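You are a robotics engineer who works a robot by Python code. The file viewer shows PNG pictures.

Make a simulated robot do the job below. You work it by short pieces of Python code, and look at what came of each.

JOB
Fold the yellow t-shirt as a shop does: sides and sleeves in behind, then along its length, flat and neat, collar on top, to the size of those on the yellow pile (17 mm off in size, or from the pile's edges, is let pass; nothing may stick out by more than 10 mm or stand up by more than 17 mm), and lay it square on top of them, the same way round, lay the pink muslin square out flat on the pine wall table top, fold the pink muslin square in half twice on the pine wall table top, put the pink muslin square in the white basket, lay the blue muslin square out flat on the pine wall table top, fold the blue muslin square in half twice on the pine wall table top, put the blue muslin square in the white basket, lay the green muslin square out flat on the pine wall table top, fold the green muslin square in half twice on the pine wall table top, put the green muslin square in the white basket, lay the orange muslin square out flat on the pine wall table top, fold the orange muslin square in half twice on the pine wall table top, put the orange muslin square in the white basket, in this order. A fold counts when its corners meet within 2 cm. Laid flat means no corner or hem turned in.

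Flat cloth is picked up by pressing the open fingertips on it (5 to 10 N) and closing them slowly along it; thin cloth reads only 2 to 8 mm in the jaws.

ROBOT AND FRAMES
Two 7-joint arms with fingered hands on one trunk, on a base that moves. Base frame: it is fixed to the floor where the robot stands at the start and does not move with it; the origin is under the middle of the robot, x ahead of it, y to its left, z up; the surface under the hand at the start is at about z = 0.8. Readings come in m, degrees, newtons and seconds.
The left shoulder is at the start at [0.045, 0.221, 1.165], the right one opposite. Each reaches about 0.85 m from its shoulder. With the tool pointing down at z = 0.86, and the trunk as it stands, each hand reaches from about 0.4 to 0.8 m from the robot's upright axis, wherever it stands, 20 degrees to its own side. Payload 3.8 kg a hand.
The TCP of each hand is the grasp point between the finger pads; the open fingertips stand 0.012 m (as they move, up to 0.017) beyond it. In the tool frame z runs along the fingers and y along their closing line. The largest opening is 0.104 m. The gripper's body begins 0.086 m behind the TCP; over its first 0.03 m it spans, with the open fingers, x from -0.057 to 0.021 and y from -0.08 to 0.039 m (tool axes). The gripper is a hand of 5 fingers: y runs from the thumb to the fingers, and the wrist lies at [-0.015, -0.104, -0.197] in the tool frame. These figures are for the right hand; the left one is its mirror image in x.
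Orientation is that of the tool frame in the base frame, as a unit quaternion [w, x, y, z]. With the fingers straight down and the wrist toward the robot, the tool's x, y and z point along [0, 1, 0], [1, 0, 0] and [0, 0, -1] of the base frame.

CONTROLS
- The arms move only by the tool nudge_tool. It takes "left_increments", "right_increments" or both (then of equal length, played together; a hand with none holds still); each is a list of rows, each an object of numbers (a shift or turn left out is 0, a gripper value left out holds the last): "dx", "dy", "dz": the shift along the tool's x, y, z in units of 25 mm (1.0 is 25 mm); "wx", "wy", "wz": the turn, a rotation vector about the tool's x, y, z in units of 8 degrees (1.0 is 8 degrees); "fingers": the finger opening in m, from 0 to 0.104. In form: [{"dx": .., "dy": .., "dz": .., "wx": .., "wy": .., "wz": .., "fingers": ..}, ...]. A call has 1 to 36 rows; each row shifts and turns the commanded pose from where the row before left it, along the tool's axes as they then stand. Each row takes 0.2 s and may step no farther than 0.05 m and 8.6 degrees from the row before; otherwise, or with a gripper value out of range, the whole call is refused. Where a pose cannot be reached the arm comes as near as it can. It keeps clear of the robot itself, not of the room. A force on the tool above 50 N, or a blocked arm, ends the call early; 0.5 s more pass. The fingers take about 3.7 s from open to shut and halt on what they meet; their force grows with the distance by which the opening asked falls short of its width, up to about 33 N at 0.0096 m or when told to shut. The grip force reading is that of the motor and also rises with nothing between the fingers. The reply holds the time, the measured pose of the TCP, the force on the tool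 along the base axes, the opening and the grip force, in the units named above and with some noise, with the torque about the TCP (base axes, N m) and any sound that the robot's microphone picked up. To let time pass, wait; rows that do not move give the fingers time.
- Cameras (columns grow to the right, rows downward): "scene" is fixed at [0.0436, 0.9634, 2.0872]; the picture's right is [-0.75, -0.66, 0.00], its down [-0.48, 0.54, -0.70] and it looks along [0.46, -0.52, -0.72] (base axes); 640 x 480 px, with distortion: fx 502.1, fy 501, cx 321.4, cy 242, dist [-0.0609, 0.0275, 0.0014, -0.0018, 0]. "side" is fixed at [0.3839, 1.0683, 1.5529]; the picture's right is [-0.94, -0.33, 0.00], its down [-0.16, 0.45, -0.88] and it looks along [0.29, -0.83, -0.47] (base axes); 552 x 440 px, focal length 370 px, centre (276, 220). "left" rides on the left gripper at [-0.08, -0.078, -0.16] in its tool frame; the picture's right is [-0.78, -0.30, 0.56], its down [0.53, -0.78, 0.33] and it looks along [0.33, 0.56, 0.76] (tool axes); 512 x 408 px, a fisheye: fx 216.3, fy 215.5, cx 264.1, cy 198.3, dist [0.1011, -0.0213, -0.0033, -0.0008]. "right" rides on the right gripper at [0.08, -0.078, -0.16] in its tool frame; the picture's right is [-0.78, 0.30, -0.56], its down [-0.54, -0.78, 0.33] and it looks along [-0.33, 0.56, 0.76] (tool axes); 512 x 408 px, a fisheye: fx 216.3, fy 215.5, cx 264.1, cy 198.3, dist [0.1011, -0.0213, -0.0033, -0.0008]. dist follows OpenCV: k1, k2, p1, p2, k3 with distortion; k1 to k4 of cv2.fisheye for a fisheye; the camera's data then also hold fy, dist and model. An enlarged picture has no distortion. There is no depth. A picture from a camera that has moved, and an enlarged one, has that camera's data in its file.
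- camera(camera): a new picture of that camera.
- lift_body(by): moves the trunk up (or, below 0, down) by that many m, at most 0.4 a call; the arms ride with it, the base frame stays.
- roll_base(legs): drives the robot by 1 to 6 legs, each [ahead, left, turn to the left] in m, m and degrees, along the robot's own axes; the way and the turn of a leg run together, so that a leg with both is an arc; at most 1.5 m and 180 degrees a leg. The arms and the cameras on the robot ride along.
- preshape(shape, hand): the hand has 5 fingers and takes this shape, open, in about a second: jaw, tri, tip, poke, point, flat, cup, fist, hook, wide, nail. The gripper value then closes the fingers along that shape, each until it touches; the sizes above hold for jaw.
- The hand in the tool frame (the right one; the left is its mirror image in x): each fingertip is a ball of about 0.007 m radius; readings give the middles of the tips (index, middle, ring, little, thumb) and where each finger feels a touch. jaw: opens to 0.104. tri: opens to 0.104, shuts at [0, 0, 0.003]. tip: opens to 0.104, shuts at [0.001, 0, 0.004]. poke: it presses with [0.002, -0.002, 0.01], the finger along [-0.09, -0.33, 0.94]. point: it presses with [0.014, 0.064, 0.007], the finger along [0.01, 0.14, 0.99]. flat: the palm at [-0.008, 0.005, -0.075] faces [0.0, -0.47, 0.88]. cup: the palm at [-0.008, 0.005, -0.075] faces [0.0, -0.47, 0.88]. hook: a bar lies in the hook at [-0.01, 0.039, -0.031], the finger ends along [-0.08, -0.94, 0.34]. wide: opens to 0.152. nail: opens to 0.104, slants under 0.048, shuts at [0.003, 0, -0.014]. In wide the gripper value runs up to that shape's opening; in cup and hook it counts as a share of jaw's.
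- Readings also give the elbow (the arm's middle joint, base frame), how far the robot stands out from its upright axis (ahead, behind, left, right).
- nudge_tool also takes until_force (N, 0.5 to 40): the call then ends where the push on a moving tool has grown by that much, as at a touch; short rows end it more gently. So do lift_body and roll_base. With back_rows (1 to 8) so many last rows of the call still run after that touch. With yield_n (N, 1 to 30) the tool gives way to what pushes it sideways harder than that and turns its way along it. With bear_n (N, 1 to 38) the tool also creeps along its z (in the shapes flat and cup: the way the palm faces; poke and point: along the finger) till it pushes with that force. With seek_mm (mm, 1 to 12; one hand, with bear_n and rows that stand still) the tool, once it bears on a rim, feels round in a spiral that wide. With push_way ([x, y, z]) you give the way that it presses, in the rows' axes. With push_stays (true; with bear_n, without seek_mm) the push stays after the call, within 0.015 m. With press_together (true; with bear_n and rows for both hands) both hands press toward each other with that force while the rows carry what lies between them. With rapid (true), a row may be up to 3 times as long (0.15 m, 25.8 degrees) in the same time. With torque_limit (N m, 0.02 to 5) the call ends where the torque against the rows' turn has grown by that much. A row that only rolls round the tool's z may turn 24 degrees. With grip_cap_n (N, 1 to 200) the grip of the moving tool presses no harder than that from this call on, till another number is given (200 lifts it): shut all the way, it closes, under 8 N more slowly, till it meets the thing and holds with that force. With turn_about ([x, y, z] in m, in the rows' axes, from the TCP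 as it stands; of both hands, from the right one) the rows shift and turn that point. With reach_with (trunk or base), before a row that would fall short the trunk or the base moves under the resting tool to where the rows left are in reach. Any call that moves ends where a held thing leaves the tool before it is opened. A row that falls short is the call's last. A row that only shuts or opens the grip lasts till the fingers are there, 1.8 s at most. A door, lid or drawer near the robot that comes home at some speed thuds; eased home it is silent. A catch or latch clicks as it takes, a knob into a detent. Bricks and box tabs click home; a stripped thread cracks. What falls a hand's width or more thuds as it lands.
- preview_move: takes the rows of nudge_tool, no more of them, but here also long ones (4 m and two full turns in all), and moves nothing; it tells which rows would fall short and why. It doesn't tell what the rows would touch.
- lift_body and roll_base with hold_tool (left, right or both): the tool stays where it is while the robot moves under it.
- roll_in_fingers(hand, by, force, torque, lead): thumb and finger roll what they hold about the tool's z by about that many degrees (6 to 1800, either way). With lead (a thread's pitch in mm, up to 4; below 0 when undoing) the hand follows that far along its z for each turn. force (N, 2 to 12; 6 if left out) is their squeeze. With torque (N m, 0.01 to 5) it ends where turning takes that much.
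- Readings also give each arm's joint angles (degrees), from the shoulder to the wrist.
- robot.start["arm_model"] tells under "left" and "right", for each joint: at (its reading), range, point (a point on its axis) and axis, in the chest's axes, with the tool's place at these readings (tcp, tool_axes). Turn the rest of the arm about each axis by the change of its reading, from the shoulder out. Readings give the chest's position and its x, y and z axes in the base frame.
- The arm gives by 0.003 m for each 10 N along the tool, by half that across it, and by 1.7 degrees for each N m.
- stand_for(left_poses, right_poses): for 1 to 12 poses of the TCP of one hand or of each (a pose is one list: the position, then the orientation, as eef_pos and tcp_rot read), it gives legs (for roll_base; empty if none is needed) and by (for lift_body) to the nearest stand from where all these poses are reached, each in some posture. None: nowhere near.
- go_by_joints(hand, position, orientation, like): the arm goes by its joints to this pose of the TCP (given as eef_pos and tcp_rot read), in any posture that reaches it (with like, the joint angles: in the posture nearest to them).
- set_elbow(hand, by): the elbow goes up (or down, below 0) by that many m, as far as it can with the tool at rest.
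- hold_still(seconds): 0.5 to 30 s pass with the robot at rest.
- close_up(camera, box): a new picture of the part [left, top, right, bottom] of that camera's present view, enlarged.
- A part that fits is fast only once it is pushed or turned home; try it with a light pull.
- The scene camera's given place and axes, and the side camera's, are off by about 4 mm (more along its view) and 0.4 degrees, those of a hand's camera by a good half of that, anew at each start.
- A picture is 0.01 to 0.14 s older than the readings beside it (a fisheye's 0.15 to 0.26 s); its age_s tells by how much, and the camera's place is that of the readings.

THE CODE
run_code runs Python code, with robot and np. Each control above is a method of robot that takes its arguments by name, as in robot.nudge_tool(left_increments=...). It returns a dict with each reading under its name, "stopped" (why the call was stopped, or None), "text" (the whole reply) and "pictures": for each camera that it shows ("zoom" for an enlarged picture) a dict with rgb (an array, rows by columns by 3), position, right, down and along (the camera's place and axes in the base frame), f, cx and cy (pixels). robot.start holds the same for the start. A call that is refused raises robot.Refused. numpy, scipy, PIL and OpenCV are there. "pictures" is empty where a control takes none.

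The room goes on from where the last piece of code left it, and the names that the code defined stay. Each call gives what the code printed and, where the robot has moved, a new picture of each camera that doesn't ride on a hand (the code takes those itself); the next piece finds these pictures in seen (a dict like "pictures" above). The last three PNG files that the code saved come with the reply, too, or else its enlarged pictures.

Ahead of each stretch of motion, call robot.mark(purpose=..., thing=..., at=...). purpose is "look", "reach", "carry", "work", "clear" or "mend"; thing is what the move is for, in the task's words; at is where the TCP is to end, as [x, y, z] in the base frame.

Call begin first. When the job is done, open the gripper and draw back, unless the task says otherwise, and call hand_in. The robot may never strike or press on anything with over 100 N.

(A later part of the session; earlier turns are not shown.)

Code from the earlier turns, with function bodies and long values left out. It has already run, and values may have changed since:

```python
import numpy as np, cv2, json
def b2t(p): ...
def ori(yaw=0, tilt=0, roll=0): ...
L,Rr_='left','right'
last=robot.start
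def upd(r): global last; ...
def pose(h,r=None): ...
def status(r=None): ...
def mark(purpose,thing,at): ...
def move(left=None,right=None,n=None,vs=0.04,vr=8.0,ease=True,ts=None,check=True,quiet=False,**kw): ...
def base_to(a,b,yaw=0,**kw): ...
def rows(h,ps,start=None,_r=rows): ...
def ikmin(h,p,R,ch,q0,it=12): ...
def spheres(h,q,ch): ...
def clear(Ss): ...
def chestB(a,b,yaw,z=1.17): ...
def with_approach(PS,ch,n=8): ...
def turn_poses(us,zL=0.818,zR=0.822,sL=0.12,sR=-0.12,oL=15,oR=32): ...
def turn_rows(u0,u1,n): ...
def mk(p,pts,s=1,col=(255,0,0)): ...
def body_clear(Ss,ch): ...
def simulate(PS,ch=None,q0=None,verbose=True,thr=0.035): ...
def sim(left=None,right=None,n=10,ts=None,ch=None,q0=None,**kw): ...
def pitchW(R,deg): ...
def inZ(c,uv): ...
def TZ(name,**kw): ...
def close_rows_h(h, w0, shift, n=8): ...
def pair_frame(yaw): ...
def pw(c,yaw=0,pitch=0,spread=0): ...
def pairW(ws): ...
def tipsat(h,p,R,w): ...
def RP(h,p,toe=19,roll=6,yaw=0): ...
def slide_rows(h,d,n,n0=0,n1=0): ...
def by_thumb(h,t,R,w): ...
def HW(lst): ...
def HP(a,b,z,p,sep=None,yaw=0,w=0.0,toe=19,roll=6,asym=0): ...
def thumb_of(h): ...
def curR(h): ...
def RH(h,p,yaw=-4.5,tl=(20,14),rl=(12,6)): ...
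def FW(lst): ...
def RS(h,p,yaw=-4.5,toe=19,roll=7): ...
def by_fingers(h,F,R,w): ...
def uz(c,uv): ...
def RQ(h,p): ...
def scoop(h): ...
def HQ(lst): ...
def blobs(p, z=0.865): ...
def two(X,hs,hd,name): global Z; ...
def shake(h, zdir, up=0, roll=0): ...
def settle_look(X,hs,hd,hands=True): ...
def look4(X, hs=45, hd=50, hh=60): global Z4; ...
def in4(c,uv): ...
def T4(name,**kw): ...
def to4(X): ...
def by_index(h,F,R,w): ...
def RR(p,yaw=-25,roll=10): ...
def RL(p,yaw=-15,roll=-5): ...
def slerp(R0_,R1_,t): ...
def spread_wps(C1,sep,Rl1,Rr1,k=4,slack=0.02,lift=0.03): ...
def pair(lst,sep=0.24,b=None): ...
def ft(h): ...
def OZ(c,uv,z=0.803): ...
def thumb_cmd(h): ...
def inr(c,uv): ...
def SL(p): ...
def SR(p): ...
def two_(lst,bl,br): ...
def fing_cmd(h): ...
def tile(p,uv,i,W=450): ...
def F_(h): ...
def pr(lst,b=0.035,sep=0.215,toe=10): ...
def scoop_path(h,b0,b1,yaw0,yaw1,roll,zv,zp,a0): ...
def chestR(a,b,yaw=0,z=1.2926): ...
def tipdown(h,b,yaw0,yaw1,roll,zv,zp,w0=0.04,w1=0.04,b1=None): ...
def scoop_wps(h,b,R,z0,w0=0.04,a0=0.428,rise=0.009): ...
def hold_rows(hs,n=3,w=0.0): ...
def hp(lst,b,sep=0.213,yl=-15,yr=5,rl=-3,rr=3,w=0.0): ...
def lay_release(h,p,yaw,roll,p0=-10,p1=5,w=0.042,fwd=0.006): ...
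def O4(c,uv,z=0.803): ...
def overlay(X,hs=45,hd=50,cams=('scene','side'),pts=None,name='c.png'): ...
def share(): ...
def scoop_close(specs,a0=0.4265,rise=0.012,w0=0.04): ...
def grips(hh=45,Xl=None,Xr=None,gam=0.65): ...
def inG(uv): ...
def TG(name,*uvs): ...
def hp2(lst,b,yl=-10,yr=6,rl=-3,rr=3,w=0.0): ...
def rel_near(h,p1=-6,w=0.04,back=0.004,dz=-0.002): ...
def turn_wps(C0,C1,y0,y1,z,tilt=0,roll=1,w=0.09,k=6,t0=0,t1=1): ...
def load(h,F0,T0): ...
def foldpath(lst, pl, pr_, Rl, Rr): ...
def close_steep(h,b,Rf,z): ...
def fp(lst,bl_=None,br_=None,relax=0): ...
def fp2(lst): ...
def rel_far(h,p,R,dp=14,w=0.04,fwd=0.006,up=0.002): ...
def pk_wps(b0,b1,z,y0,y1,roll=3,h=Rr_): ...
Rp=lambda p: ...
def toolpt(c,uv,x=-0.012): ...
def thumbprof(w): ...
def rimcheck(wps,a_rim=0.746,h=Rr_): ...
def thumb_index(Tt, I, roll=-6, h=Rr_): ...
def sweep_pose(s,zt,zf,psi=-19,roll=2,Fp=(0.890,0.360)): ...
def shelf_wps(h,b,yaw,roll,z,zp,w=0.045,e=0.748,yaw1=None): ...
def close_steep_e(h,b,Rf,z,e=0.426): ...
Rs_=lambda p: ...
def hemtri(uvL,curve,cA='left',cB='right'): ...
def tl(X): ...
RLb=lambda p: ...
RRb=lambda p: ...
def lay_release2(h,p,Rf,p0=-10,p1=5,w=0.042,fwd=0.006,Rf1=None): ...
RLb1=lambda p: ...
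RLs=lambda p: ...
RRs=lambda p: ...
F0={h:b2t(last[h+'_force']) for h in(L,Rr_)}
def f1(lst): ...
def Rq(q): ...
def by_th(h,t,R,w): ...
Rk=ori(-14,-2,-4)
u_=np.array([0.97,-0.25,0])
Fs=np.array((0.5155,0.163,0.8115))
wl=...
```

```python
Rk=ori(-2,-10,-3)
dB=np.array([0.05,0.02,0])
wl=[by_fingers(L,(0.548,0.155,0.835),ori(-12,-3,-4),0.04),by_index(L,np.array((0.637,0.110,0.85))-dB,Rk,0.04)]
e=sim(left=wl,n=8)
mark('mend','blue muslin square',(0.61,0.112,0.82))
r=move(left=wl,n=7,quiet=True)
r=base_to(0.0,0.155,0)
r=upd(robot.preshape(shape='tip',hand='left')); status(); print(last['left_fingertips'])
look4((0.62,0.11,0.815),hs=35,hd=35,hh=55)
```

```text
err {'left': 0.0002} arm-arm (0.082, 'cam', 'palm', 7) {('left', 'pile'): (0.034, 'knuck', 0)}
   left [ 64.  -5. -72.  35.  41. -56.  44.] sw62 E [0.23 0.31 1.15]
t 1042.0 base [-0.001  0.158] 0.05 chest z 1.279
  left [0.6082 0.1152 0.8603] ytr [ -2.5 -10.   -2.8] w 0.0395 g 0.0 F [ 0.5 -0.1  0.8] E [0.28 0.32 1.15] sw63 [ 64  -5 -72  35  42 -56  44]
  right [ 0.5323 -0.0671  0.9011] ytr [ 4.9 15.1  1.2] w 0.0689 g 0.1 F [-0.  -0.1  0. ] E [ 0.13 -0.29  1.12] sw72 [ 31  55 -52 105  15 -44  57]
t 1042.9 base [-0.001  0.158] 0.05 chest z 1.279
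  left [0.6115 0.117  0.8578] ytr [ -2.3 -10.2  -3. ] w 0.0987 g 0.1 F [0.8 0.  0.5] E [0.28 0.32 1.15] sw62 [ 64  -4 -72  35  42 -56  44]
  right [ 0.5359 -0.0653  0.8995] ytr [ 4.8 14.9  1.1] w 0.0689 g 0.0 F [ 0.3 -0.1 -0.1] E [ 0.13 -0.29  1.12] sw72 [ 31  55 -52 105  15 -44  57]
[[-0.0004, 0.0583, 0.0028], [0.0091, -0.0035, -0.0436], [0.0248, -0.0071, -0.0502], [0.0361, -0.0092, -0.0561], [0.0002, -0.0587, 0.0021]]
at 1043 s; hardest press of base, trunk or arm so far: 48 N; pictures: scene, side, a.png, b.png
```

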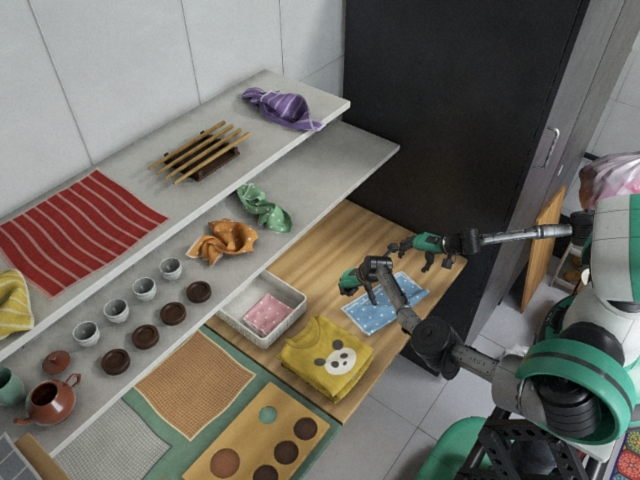

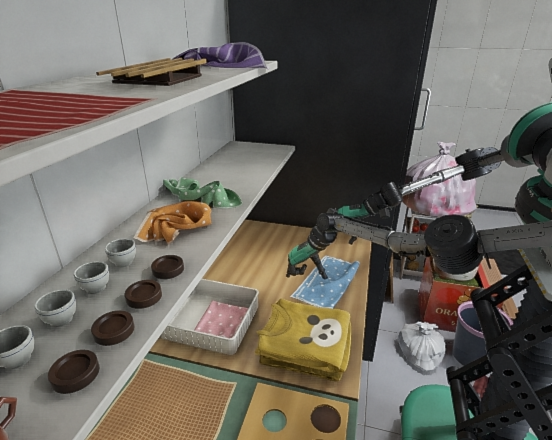

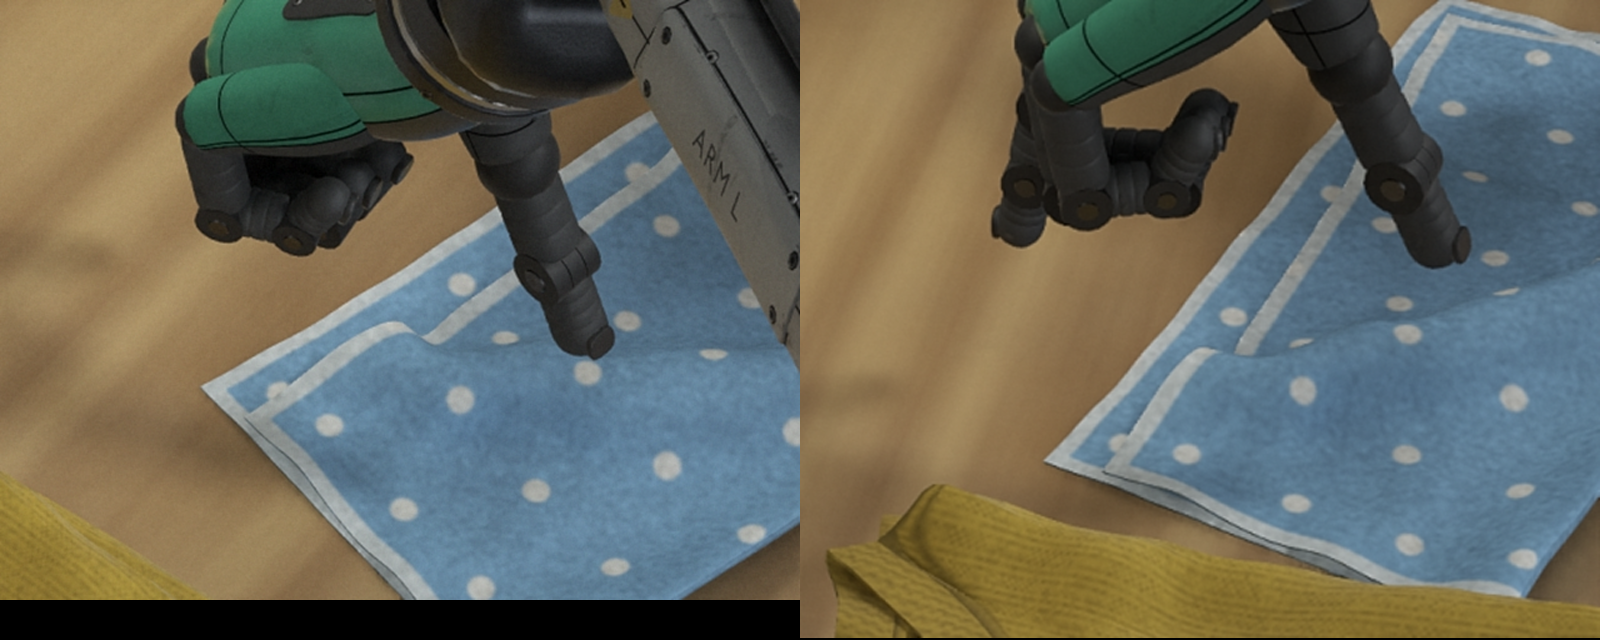

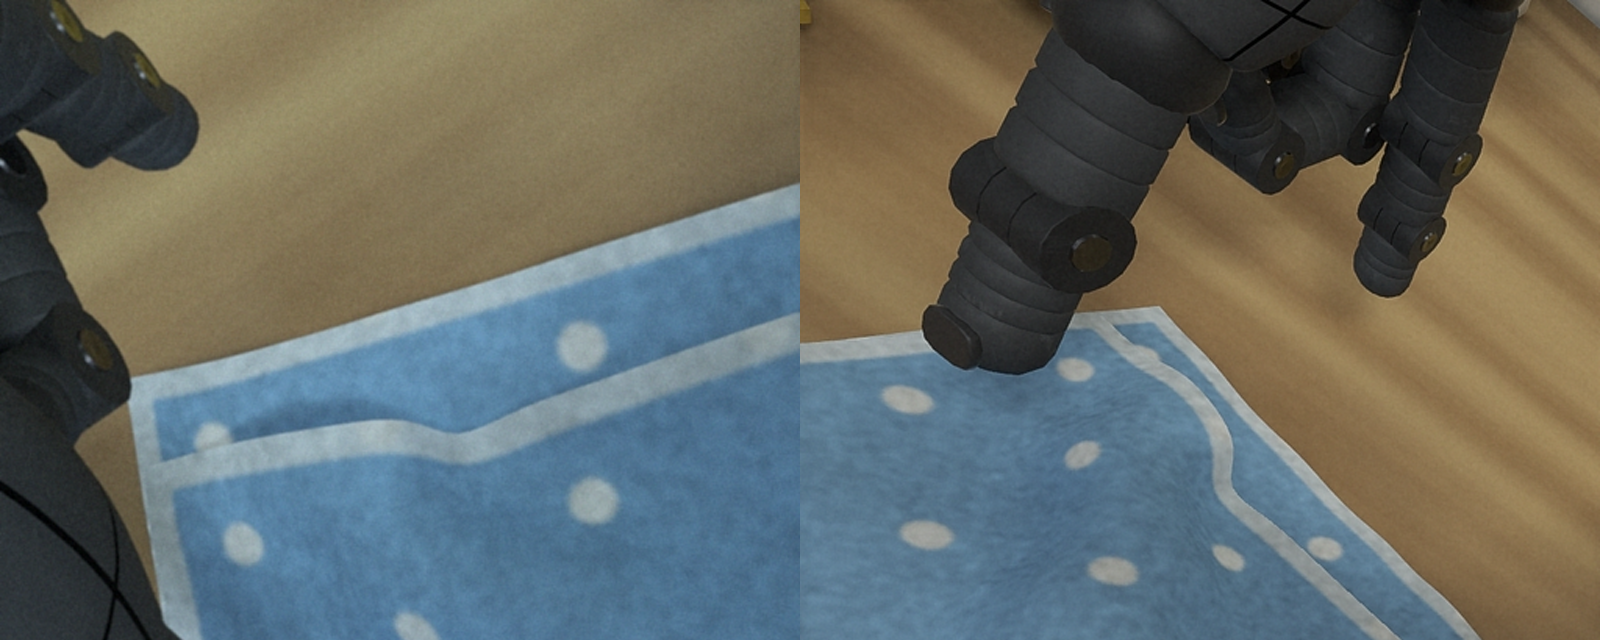

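```python
A_=T4('apex',scene=(395,321),side=(1205,348),left=(385,419),right=(1222,410))
T4('valley',scene=(425,333),left=(455,432),right=(1232,490))
T4('left foot',scene=(310,366),side=(1150,392),left=(255,435),right=(1160,362))
T4('dot bottom',scene=(461,284),side=(1233,316),left=(582,347),right=(1325,548))
T4('dot top',scene=(460,400),side=(1303,390),left=(412,632),right=(1082,454))
T4('dot top2',scene=(587,372),side=(1407,334),right=(926,534))
It=T4('index',side=(1018,225),left=(160,130),right=(1384,270))
p_,R_=pose(L); print(p_+R_@np.array(last['left_fingertips'][0]))
cv=[(1110,320),(1160,362),(1200,385),(1222,410),(1232,440),(1233,490)]
for uv in [(260,434),(300,426),(340,421),(380,419),(420,425)]: print(uv,[np.round(x,4) for x in hemtri(uv,cv)])
```

```text
apex [0.6173 0.1182 0.8163] [array([0.9, 2.6]), array([ 3.2, -2. ]), array([-21.8,   6.9]), array([12.2, 11.4])]
valley [0.6111 0.1093 0.805 ] [array([3.8, 5.1]), array([-8.5,  5. ]), array([10.3,  1.8])]
left foot [0.6279 0.1401 0.8111] [array([7.6, 0.5]), array([3.6, 7.4]), array([-17.8,   5.1]), array([16.6,  4.5])]
dot bottom [0.6145 0.0862 0.802 ] [array([3.3, 3.5]), array([4.3, 1.4]), array([-14.4,  -0.2]), array([9.2, 2.7])]
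dot top [0.5878 0.128  0.8136] [array([2.4, 3.3]), array([3.9, 1.7]), array([-10.8,   2.6]), array([12.6,  2.6])]
dot top2 [0.5543 0.1181 0.8311] [array([ 1.1, 25. ]), array([23. ,  3.9]), array([ 58.1, -22.4])]
index [0.6684 0.1181 0.8441] [array([9.1, 6.4]), array([-20. ,  -2.5]), array([10.4,  6.8])]
[0.6683 0.1136 0.8448]
(260, 434) [np.float64(0.0001), array([0.6263, 0.1343, 0.8106]), array([1202.75 ,  388.125])]
(300, 426) [np.float64(0.0001), array([0.6237, 0.1274, 0.811 ]), array([1221.0833,  408.9583])]
(340, 421) [np.float64(0.0001), array([0.6222, 0.1226, 0.8061]), array([1231.1667,  437.5   ])]
(380, 419) [np.float64(0.0), array([0.6219, 0.1199, 0.7948]), array([1232.7083,  475.4167])]
(420, 425) [np.float64(0.0022), array([0.6169, 0.1149, 0.7961]), array([1233.,  490.])]
at 1043 s; hardest press of base, trunk or arm so far: 48 N; pictures: none, as the robot has not moved
```

```python
def by_tipI(I,R,w): return (np.array(I)-R@np.array([0,0.007+w/2,0.0035]),R,w)
def by_tipT(t,R,w): return (np.array(t)-R@np.array([0,-0.007-w/2,0.0025]),R,w)
Rk=ori(0,-14,-3); F0[L]=b2t(last['left_force'])
wl=[by_tipI((0.640,0.119,0.83),Rk,0.05),by_tipI((0.636,0.120,0.8088),Rk,0.036)]
e=sim(left=wl,n=8)
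r=move(left=wl,n=12,ease=False,ts=[0.7,1]); print(last['left_fingertips'])
look4((0.62,0.122,0.812),hs=25,hd=25,hh=35)
```

```text
err {'left': 0.0104} arm-arm (0.083, 'cam', 'palm', 0) {}
   left [ 64. -13. -69.  17.  44. -50.  37.] sw58 E [0.27 0.28 1.16]
left hand would fall short: row 10, 11, 12 (row 10: the arm is stretched; short by 0.006 m and 0.0 degrees; the last pose is in reach with the trunk moved by -0.15 m; with reach_with the robot looks for a place from which the rows are in reach)
Traceback (most recent call last):
  File "code453", line 6, in <module>
    r=move(left=wl,n=12,ease=False,ts=[0.7,1]); print(last['left_fingertips'])
  File "code13", line 69, in move
    if 'every row is in reach' not in t: print(t); raise Exception('out of reach')
                                                   ^^^^^^^^^^^^^^^^^^^^^^^^^^^^^^^
Exception: out of reach
at 1043 s; hardest press of base, trunk or arm so far: 48 N; pictures: scene, side
```

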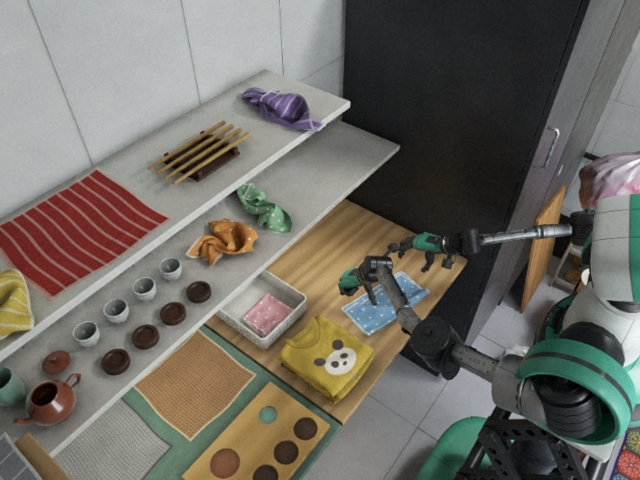

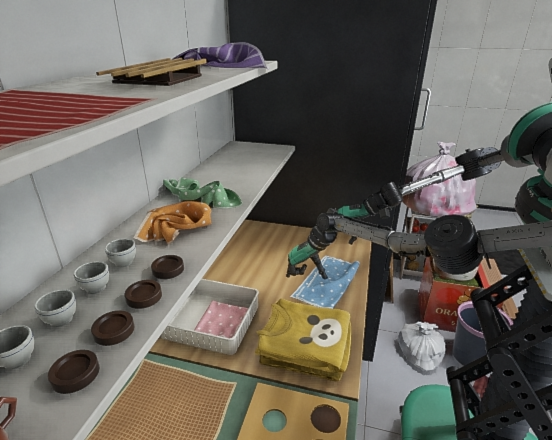

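```python
Rk=ori(-4,-9,-4)
wl=[by_tipI((0.640,0.119,0.83),Rk,0.05),by_tipI((0.636,0.120,0.8088),Rk,0.036)]
e=sim(left=wl,n=8)
r=move(left=wl,n=12,ease=False,ts=[0.7,1]); print(last['left_fingertips'])
look4((0.62,0.122,0.812),hs=25,hd=25,hh=35)
```

```text
err {'left': 0.0002} arm-arm (0.083, 'cam', 'palm', 0) {}
   left [ 62.  -9. -72.  24.  43. -46.  38.] sw61 E [0.27 0.3  1.14]
t 1045.8 base [-0.001  0.158] 0.05 chest z 1.279
  left [0.6113 0.1211 0.8168] ytr [-4.2 -9.3 -4.1] w 0.0353 g 0.0 F [ 0.7 -0.3  0.6] E [0.27 0.3  1.15] sw67 [ 63  -9 -77  23  48 -45  38]
  right [ 0.5355 -0.0658  0.8997] ytr [ 4.8 14.8  1.2] w 0.0689 g 0.0 F [ 0.3 -0.  -0.2] E [ 0.13 -0.29  1.12] sw72 [ 31  55 -52 105  15 -44  57]
[[0.0, 0.0224, 0.004], [0.0088, -0.0044, -0.0482], [0.0247, -0.0067, -0.0556], [0.0361, -0.0079, -0.0624], [-0.0004, -0.0262, 0.0033]]
at 1046 s; hardest press of base, trunk or arm so far: 48 N; pictures: scene, side, a.png, b.png
```

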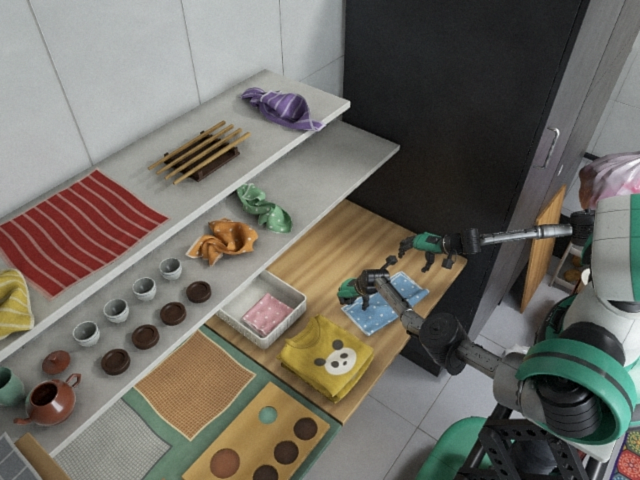

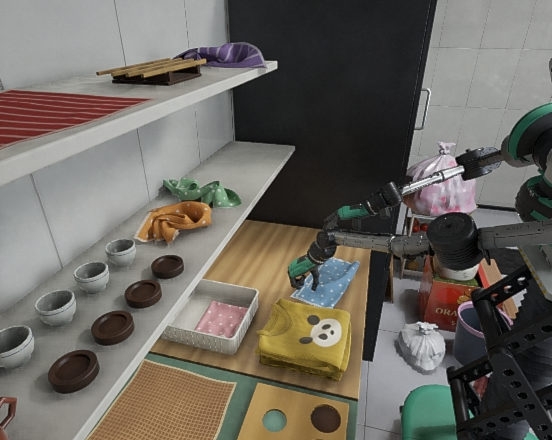

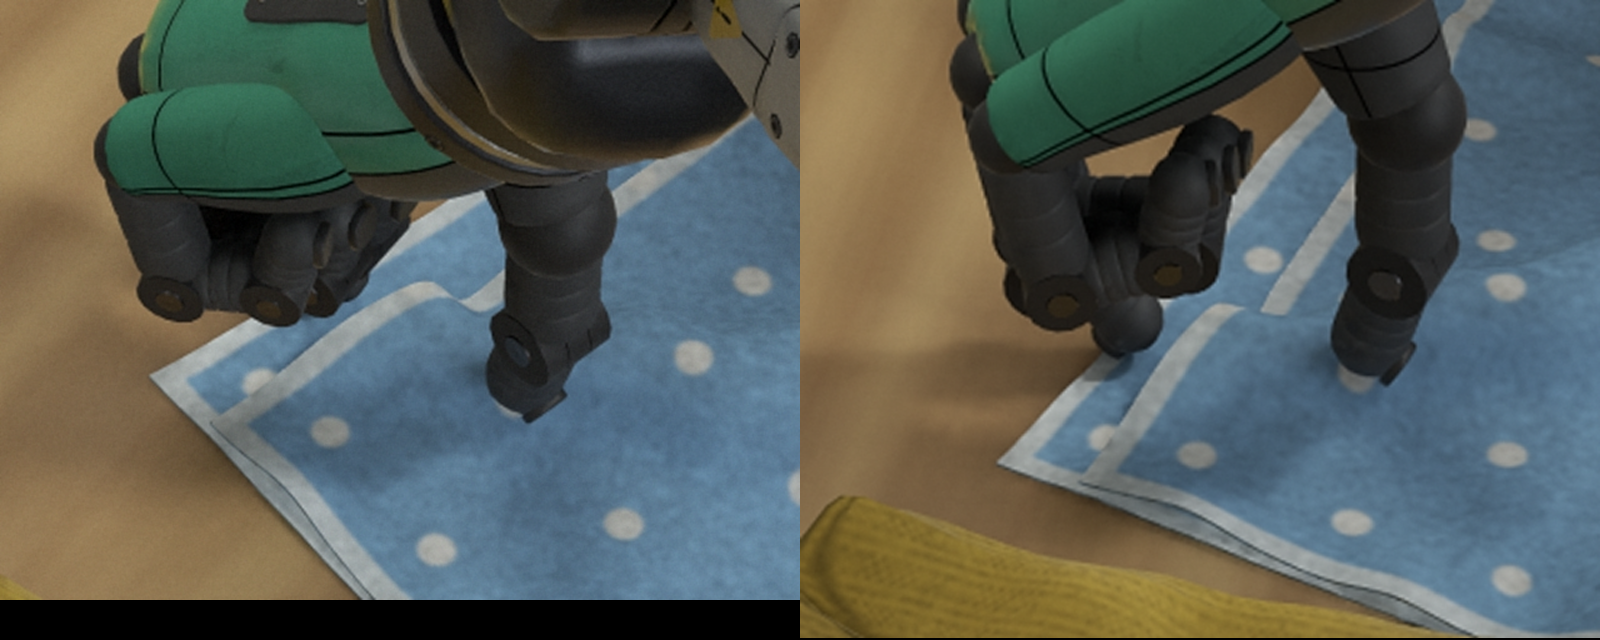

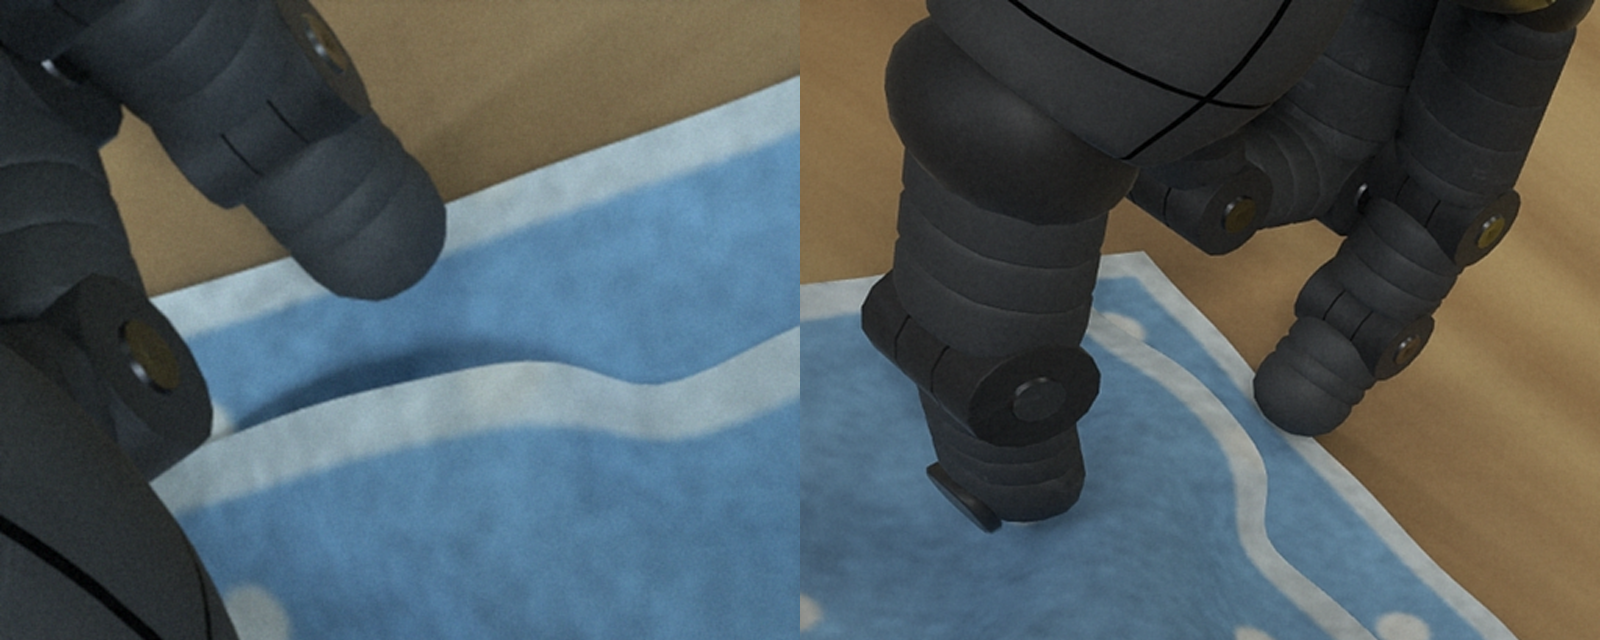

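```python
It=T4('index',side=(1128,322),left=(372,228),right=(1303,388))
T4('apex',scene=(420,281),side=(1225,304),left=(525,360),right=(1255,445))
T4('dot',scene=(260,382),side=(1103,438),right=(1125,327))
T4('FL',scene=(149,376),side=(997,463),right=(1143,251))
T4('thumb',scene=(522,382),side=(1367,343),right=(1020,470))
```

```text
index [0.6359 0.1225 0.8105] [array([ 2.3, -0.6]), array([-24.6,  12.1]), array([11.6, 11.6])]
apex [0.6181 0.116  0.8132] [array([7. , 5.2]), array([1.5, 0.7]), array([-34. ,  10.2]), array([18.5, 10.7])]
dot [0.6338 0.1513 0.8042] [array([-0.3,  6.1]), array([4.8, 1.5]), array([ 9.9, -3.1])]
FL [0.6522 0.1629 0.8032] [array([0.6, 6.7]), array([4.4, 2.1]), array([10.3, -3.5])]
thumb [0.5867 0.129  0.819 ] [array([2.4, 6.1]), array([5.4, 3.8]), array([15.1, -6.8])]
at 1046 s; hardest press of base, trunk or arm so far: 48 N; pictures: none, as the robot has not moved
```

```python
Rk=ori(-4,-10,-4)
wl=[by_tipI((0.632,0.1205,0.8073),Rk,0.032),by_tipI((0.622,0.1215,0.8075),Rk,0.022),by_tipI((0.613,0.122,0.809),Rk,0.013)]
e=sim(left=wl,n=8)
r=move(left=wl,n=8,ease=False,ts=[0.25,0.62,1]); print(last['left_fingertips'])
look4((0.61,0.122,0.815),hs=25,hd=25,hh=35)
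```

```text
err {'left': 0.0002} arm-arm (0.085, 'cam', 'palm', 7) {}
   left [ 62.  -4. -78.  32.  47. -48.  42.] sw67 E [0.27 0.32 1.14]
STOPPED stopped in row 8 (left hand): the held thing left the tool; the commanded pose is now the measured one
t 1048.8 base [-0.001  0.158] 0.05 chest z 1.279
  left [0.6001 0.1238 0.8148] ytr [-4.2 -9.9 -3.9] w 0.0115 g 0.1 F [ 0.6 -0.1  0.4] E [0.27 0.33 1.14] sw67 [ 62  -4 -78  33  46 -48  43]
  right [ 0.5355 -0.0655  0.8997] ytr [ 4.8 14.8  1.2] w 0.0689 g 0.1 F [ 0.2 -0.  -0.1] E [ 0.13 -0.29  1.12] sw72 [ 31  55 -52 105  15 -44  57]
[[-0.0009, 0.0132, 0.0043], [0.008, -0.0036, -0.0506], [0.0243, -0.006, -0.059], [0.037, -0.0077, -0.0648], [0.0004, -0.0125, 0.0029]]
at 1049 s; hardest press of base, trunk or arm so far: 48 N; pictures: scene, side, a.png, b.png
```

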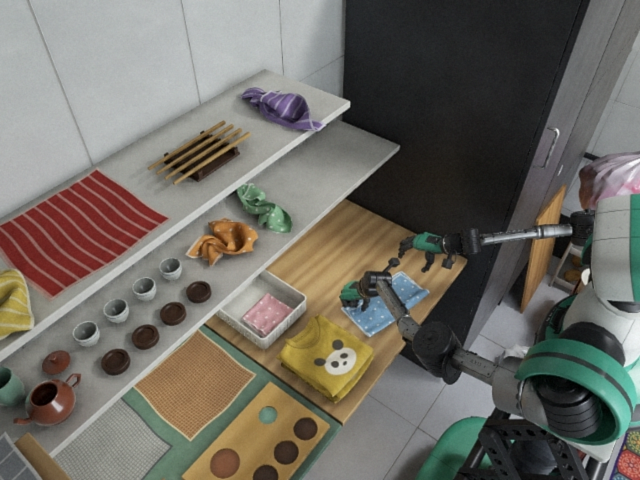

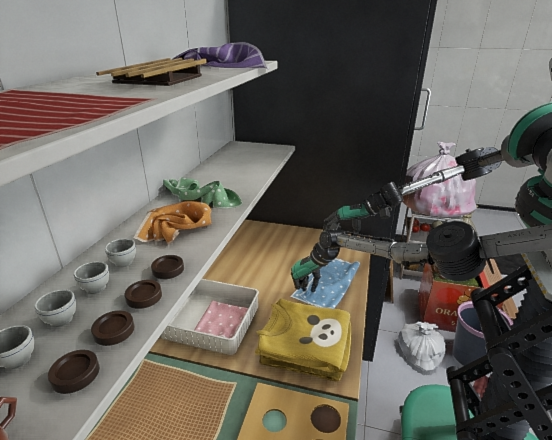

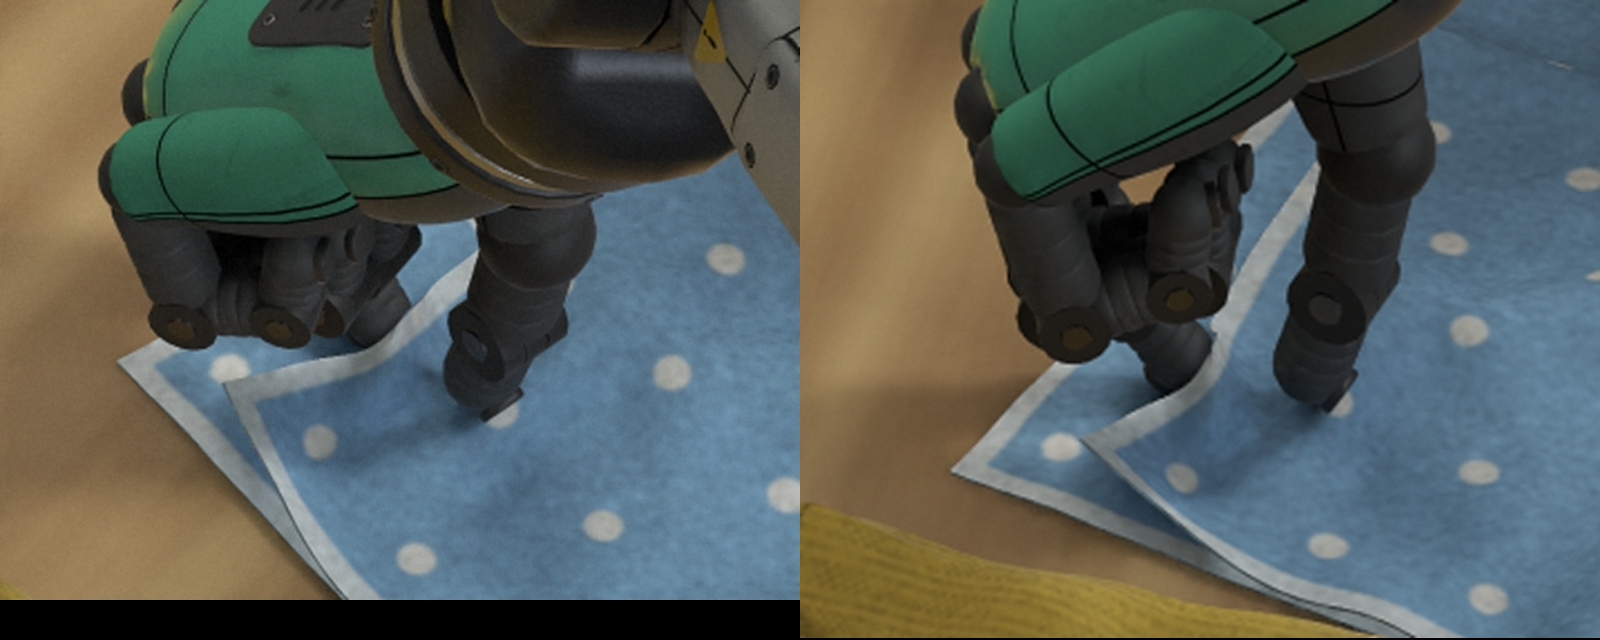

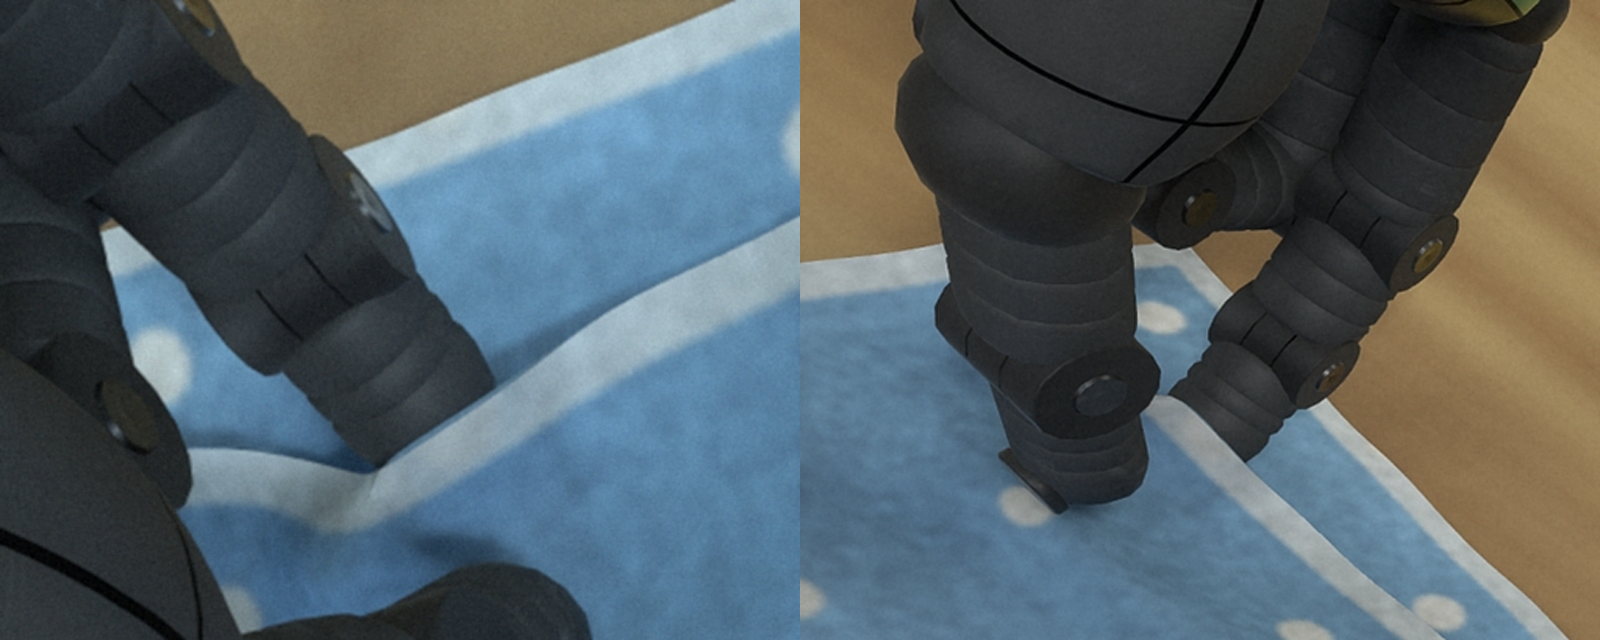

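```python
p_,R_=pose(L); I0=p_+R_@np.array([0,0.0128,0.0035]); print(I0)
Rk1=ori(-4,-10,-4); Rk2=ori(-4,2.5,-4)
wl=[by_tipI(I0+(0,0,0.0005),Rk1,0.027),by_tipI(I0+(-0.001,0,0.0005),Rk2,0.027)]
F0[L]=b2t(last['left_force'])
r=move(left=wl,n=8,ease=False,ts=[0.5,1]); print(last['left_fingertips'])
look4((0.60,0.122,0.815),hs=25,hd=25,hh=35)
```

```text
[0.6121 0.1226 0.8092]
t 1050.9 base [-0.001  0.158] 0.05 chest z 1.28
  left [0.5906 0.1251 0.8128] ytr [-4.1  2.3 -3.8] w 0.0259 g 0.0 F [ 0.3 -0.   0.5] E [0.27 0.38 1.12] sw72 [ 58   7 -85  55  26 -47  68]
  right [ 0.5353 -0.0654  0.8996] ytr [ 4.8 14.8  1.2] w 0.0689 g 0.0 F [ 0.2 -0.1 -0.2] E [ 0.13 -0.29  1.12] sw72 [ 31  55 -52 105  15 -44  57]
[[-0.0004, 0.0199, 0.0036], [0.009, -0.0023, -0.0466], [0.0248, -0.0064, -0.054], [0.0358, -0.0079, -0.0619], [-0.0004, -0.02, 0.0029]]
at 1051 s; hardest press of base, trunk or arm so far: 48 N; pictures: scene, side, a.png, b.png
```

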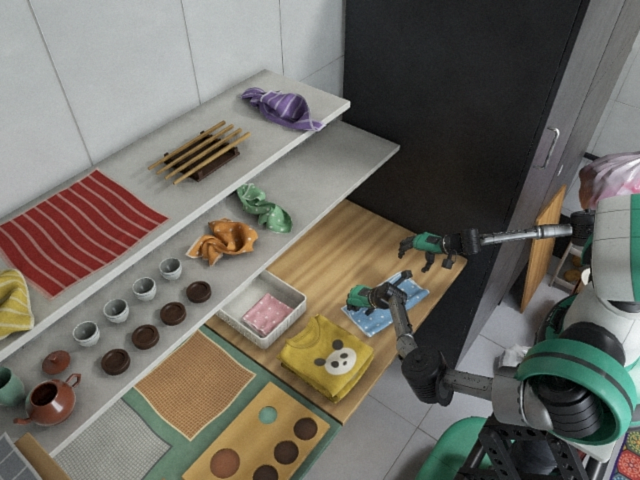

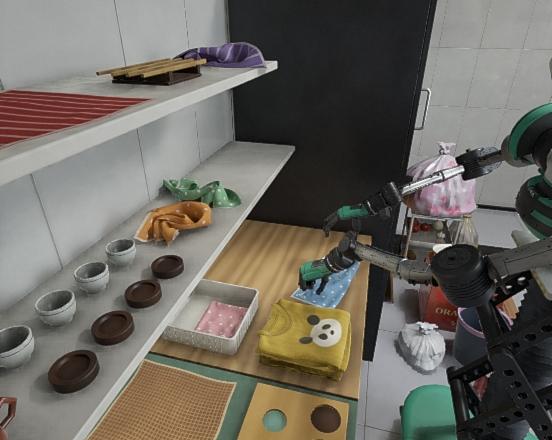

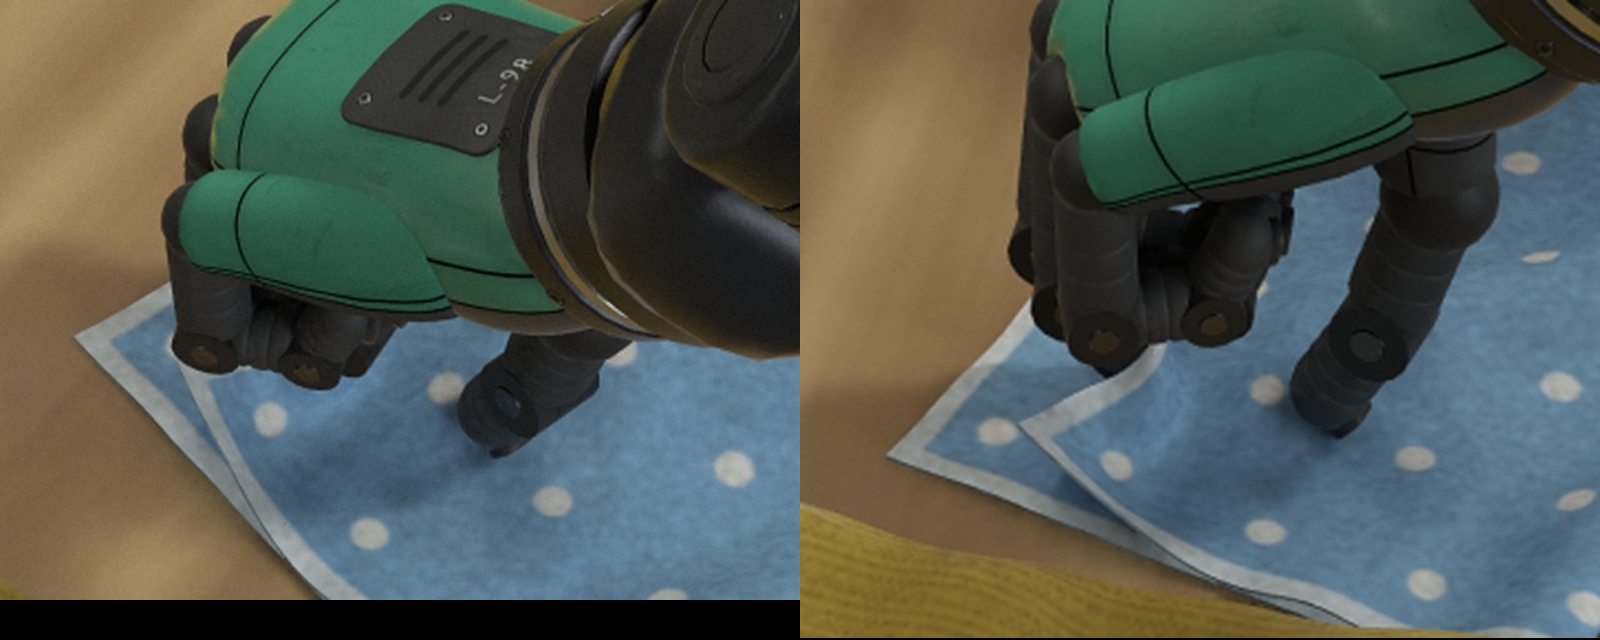

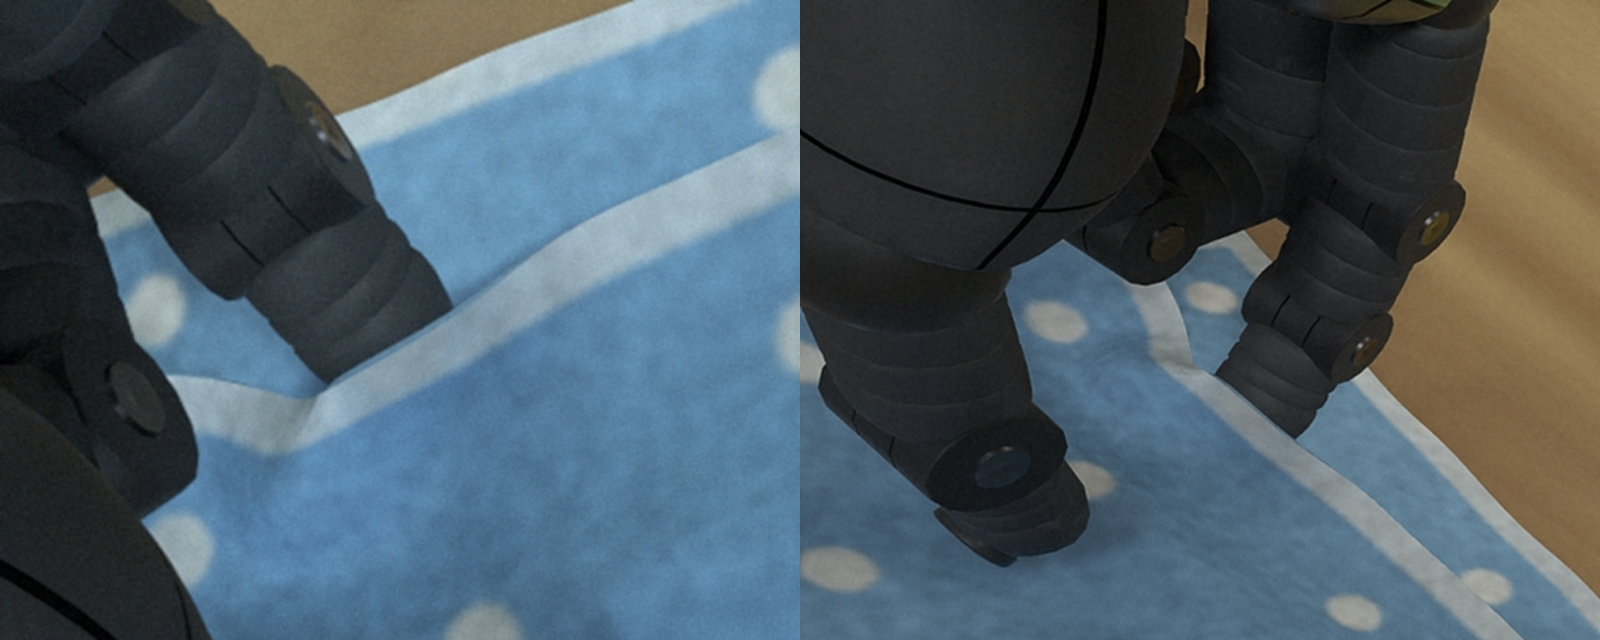

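```python
p_,R_=pose(L); Tt=p_+R_@np.array([0,-0.0205,0.0025]); Tt[2]=0.8055; print(Tt)
Rk2=ori(-4,3.5,-4); Rk3=ori(-4,5,-4)
wl=[by_tipT(Tt,Rk2,0.027),by_tipT(Tt,Rk3,0.012)]
r=move(left=wl,n=7,ease=False,ts=[2/7,1]); print(last['left_fingertips'])
look4((0.59,0.122,0.815),hs=25,hd=25,hh=35)
```

```text
[0.5702 0.1263 0.8055]
t 1052.7 base [-0.001  0.158] 0.05 chest z 1.28
  left [0.583  0.1249 0.81  ] ytr [-3.8  5.3 -4. ] w 0.0088 g 3.3 F [ 1.2 -0.3  4.1] E [0.26 0.39 1.11] sw72 [ 57   9 -86  59  19 -47  74]
  right [ 0.5353 -0.0657  0.8997] ytr [ 4.8 14.9  1.1] w 0.0689 g 0.0 F [0.2 0.1 0.1] E [ 0.13 -0.29  1.12] sw72 [ 31  55 -52 105  15 -44  57]
[[-0.0015, 0.0086, 0.0032], [0.0089, -0.0029, -0.0575], [0.0248, -0.0054, -0.0636], [0.0374, -0.006, -0.0699], [0.0003, -0.0073, 0.0009]]
at 1053 s; hardest press of base, trunk or arm so far: 48 N; pictures: scene, side, a.png, b.png
```

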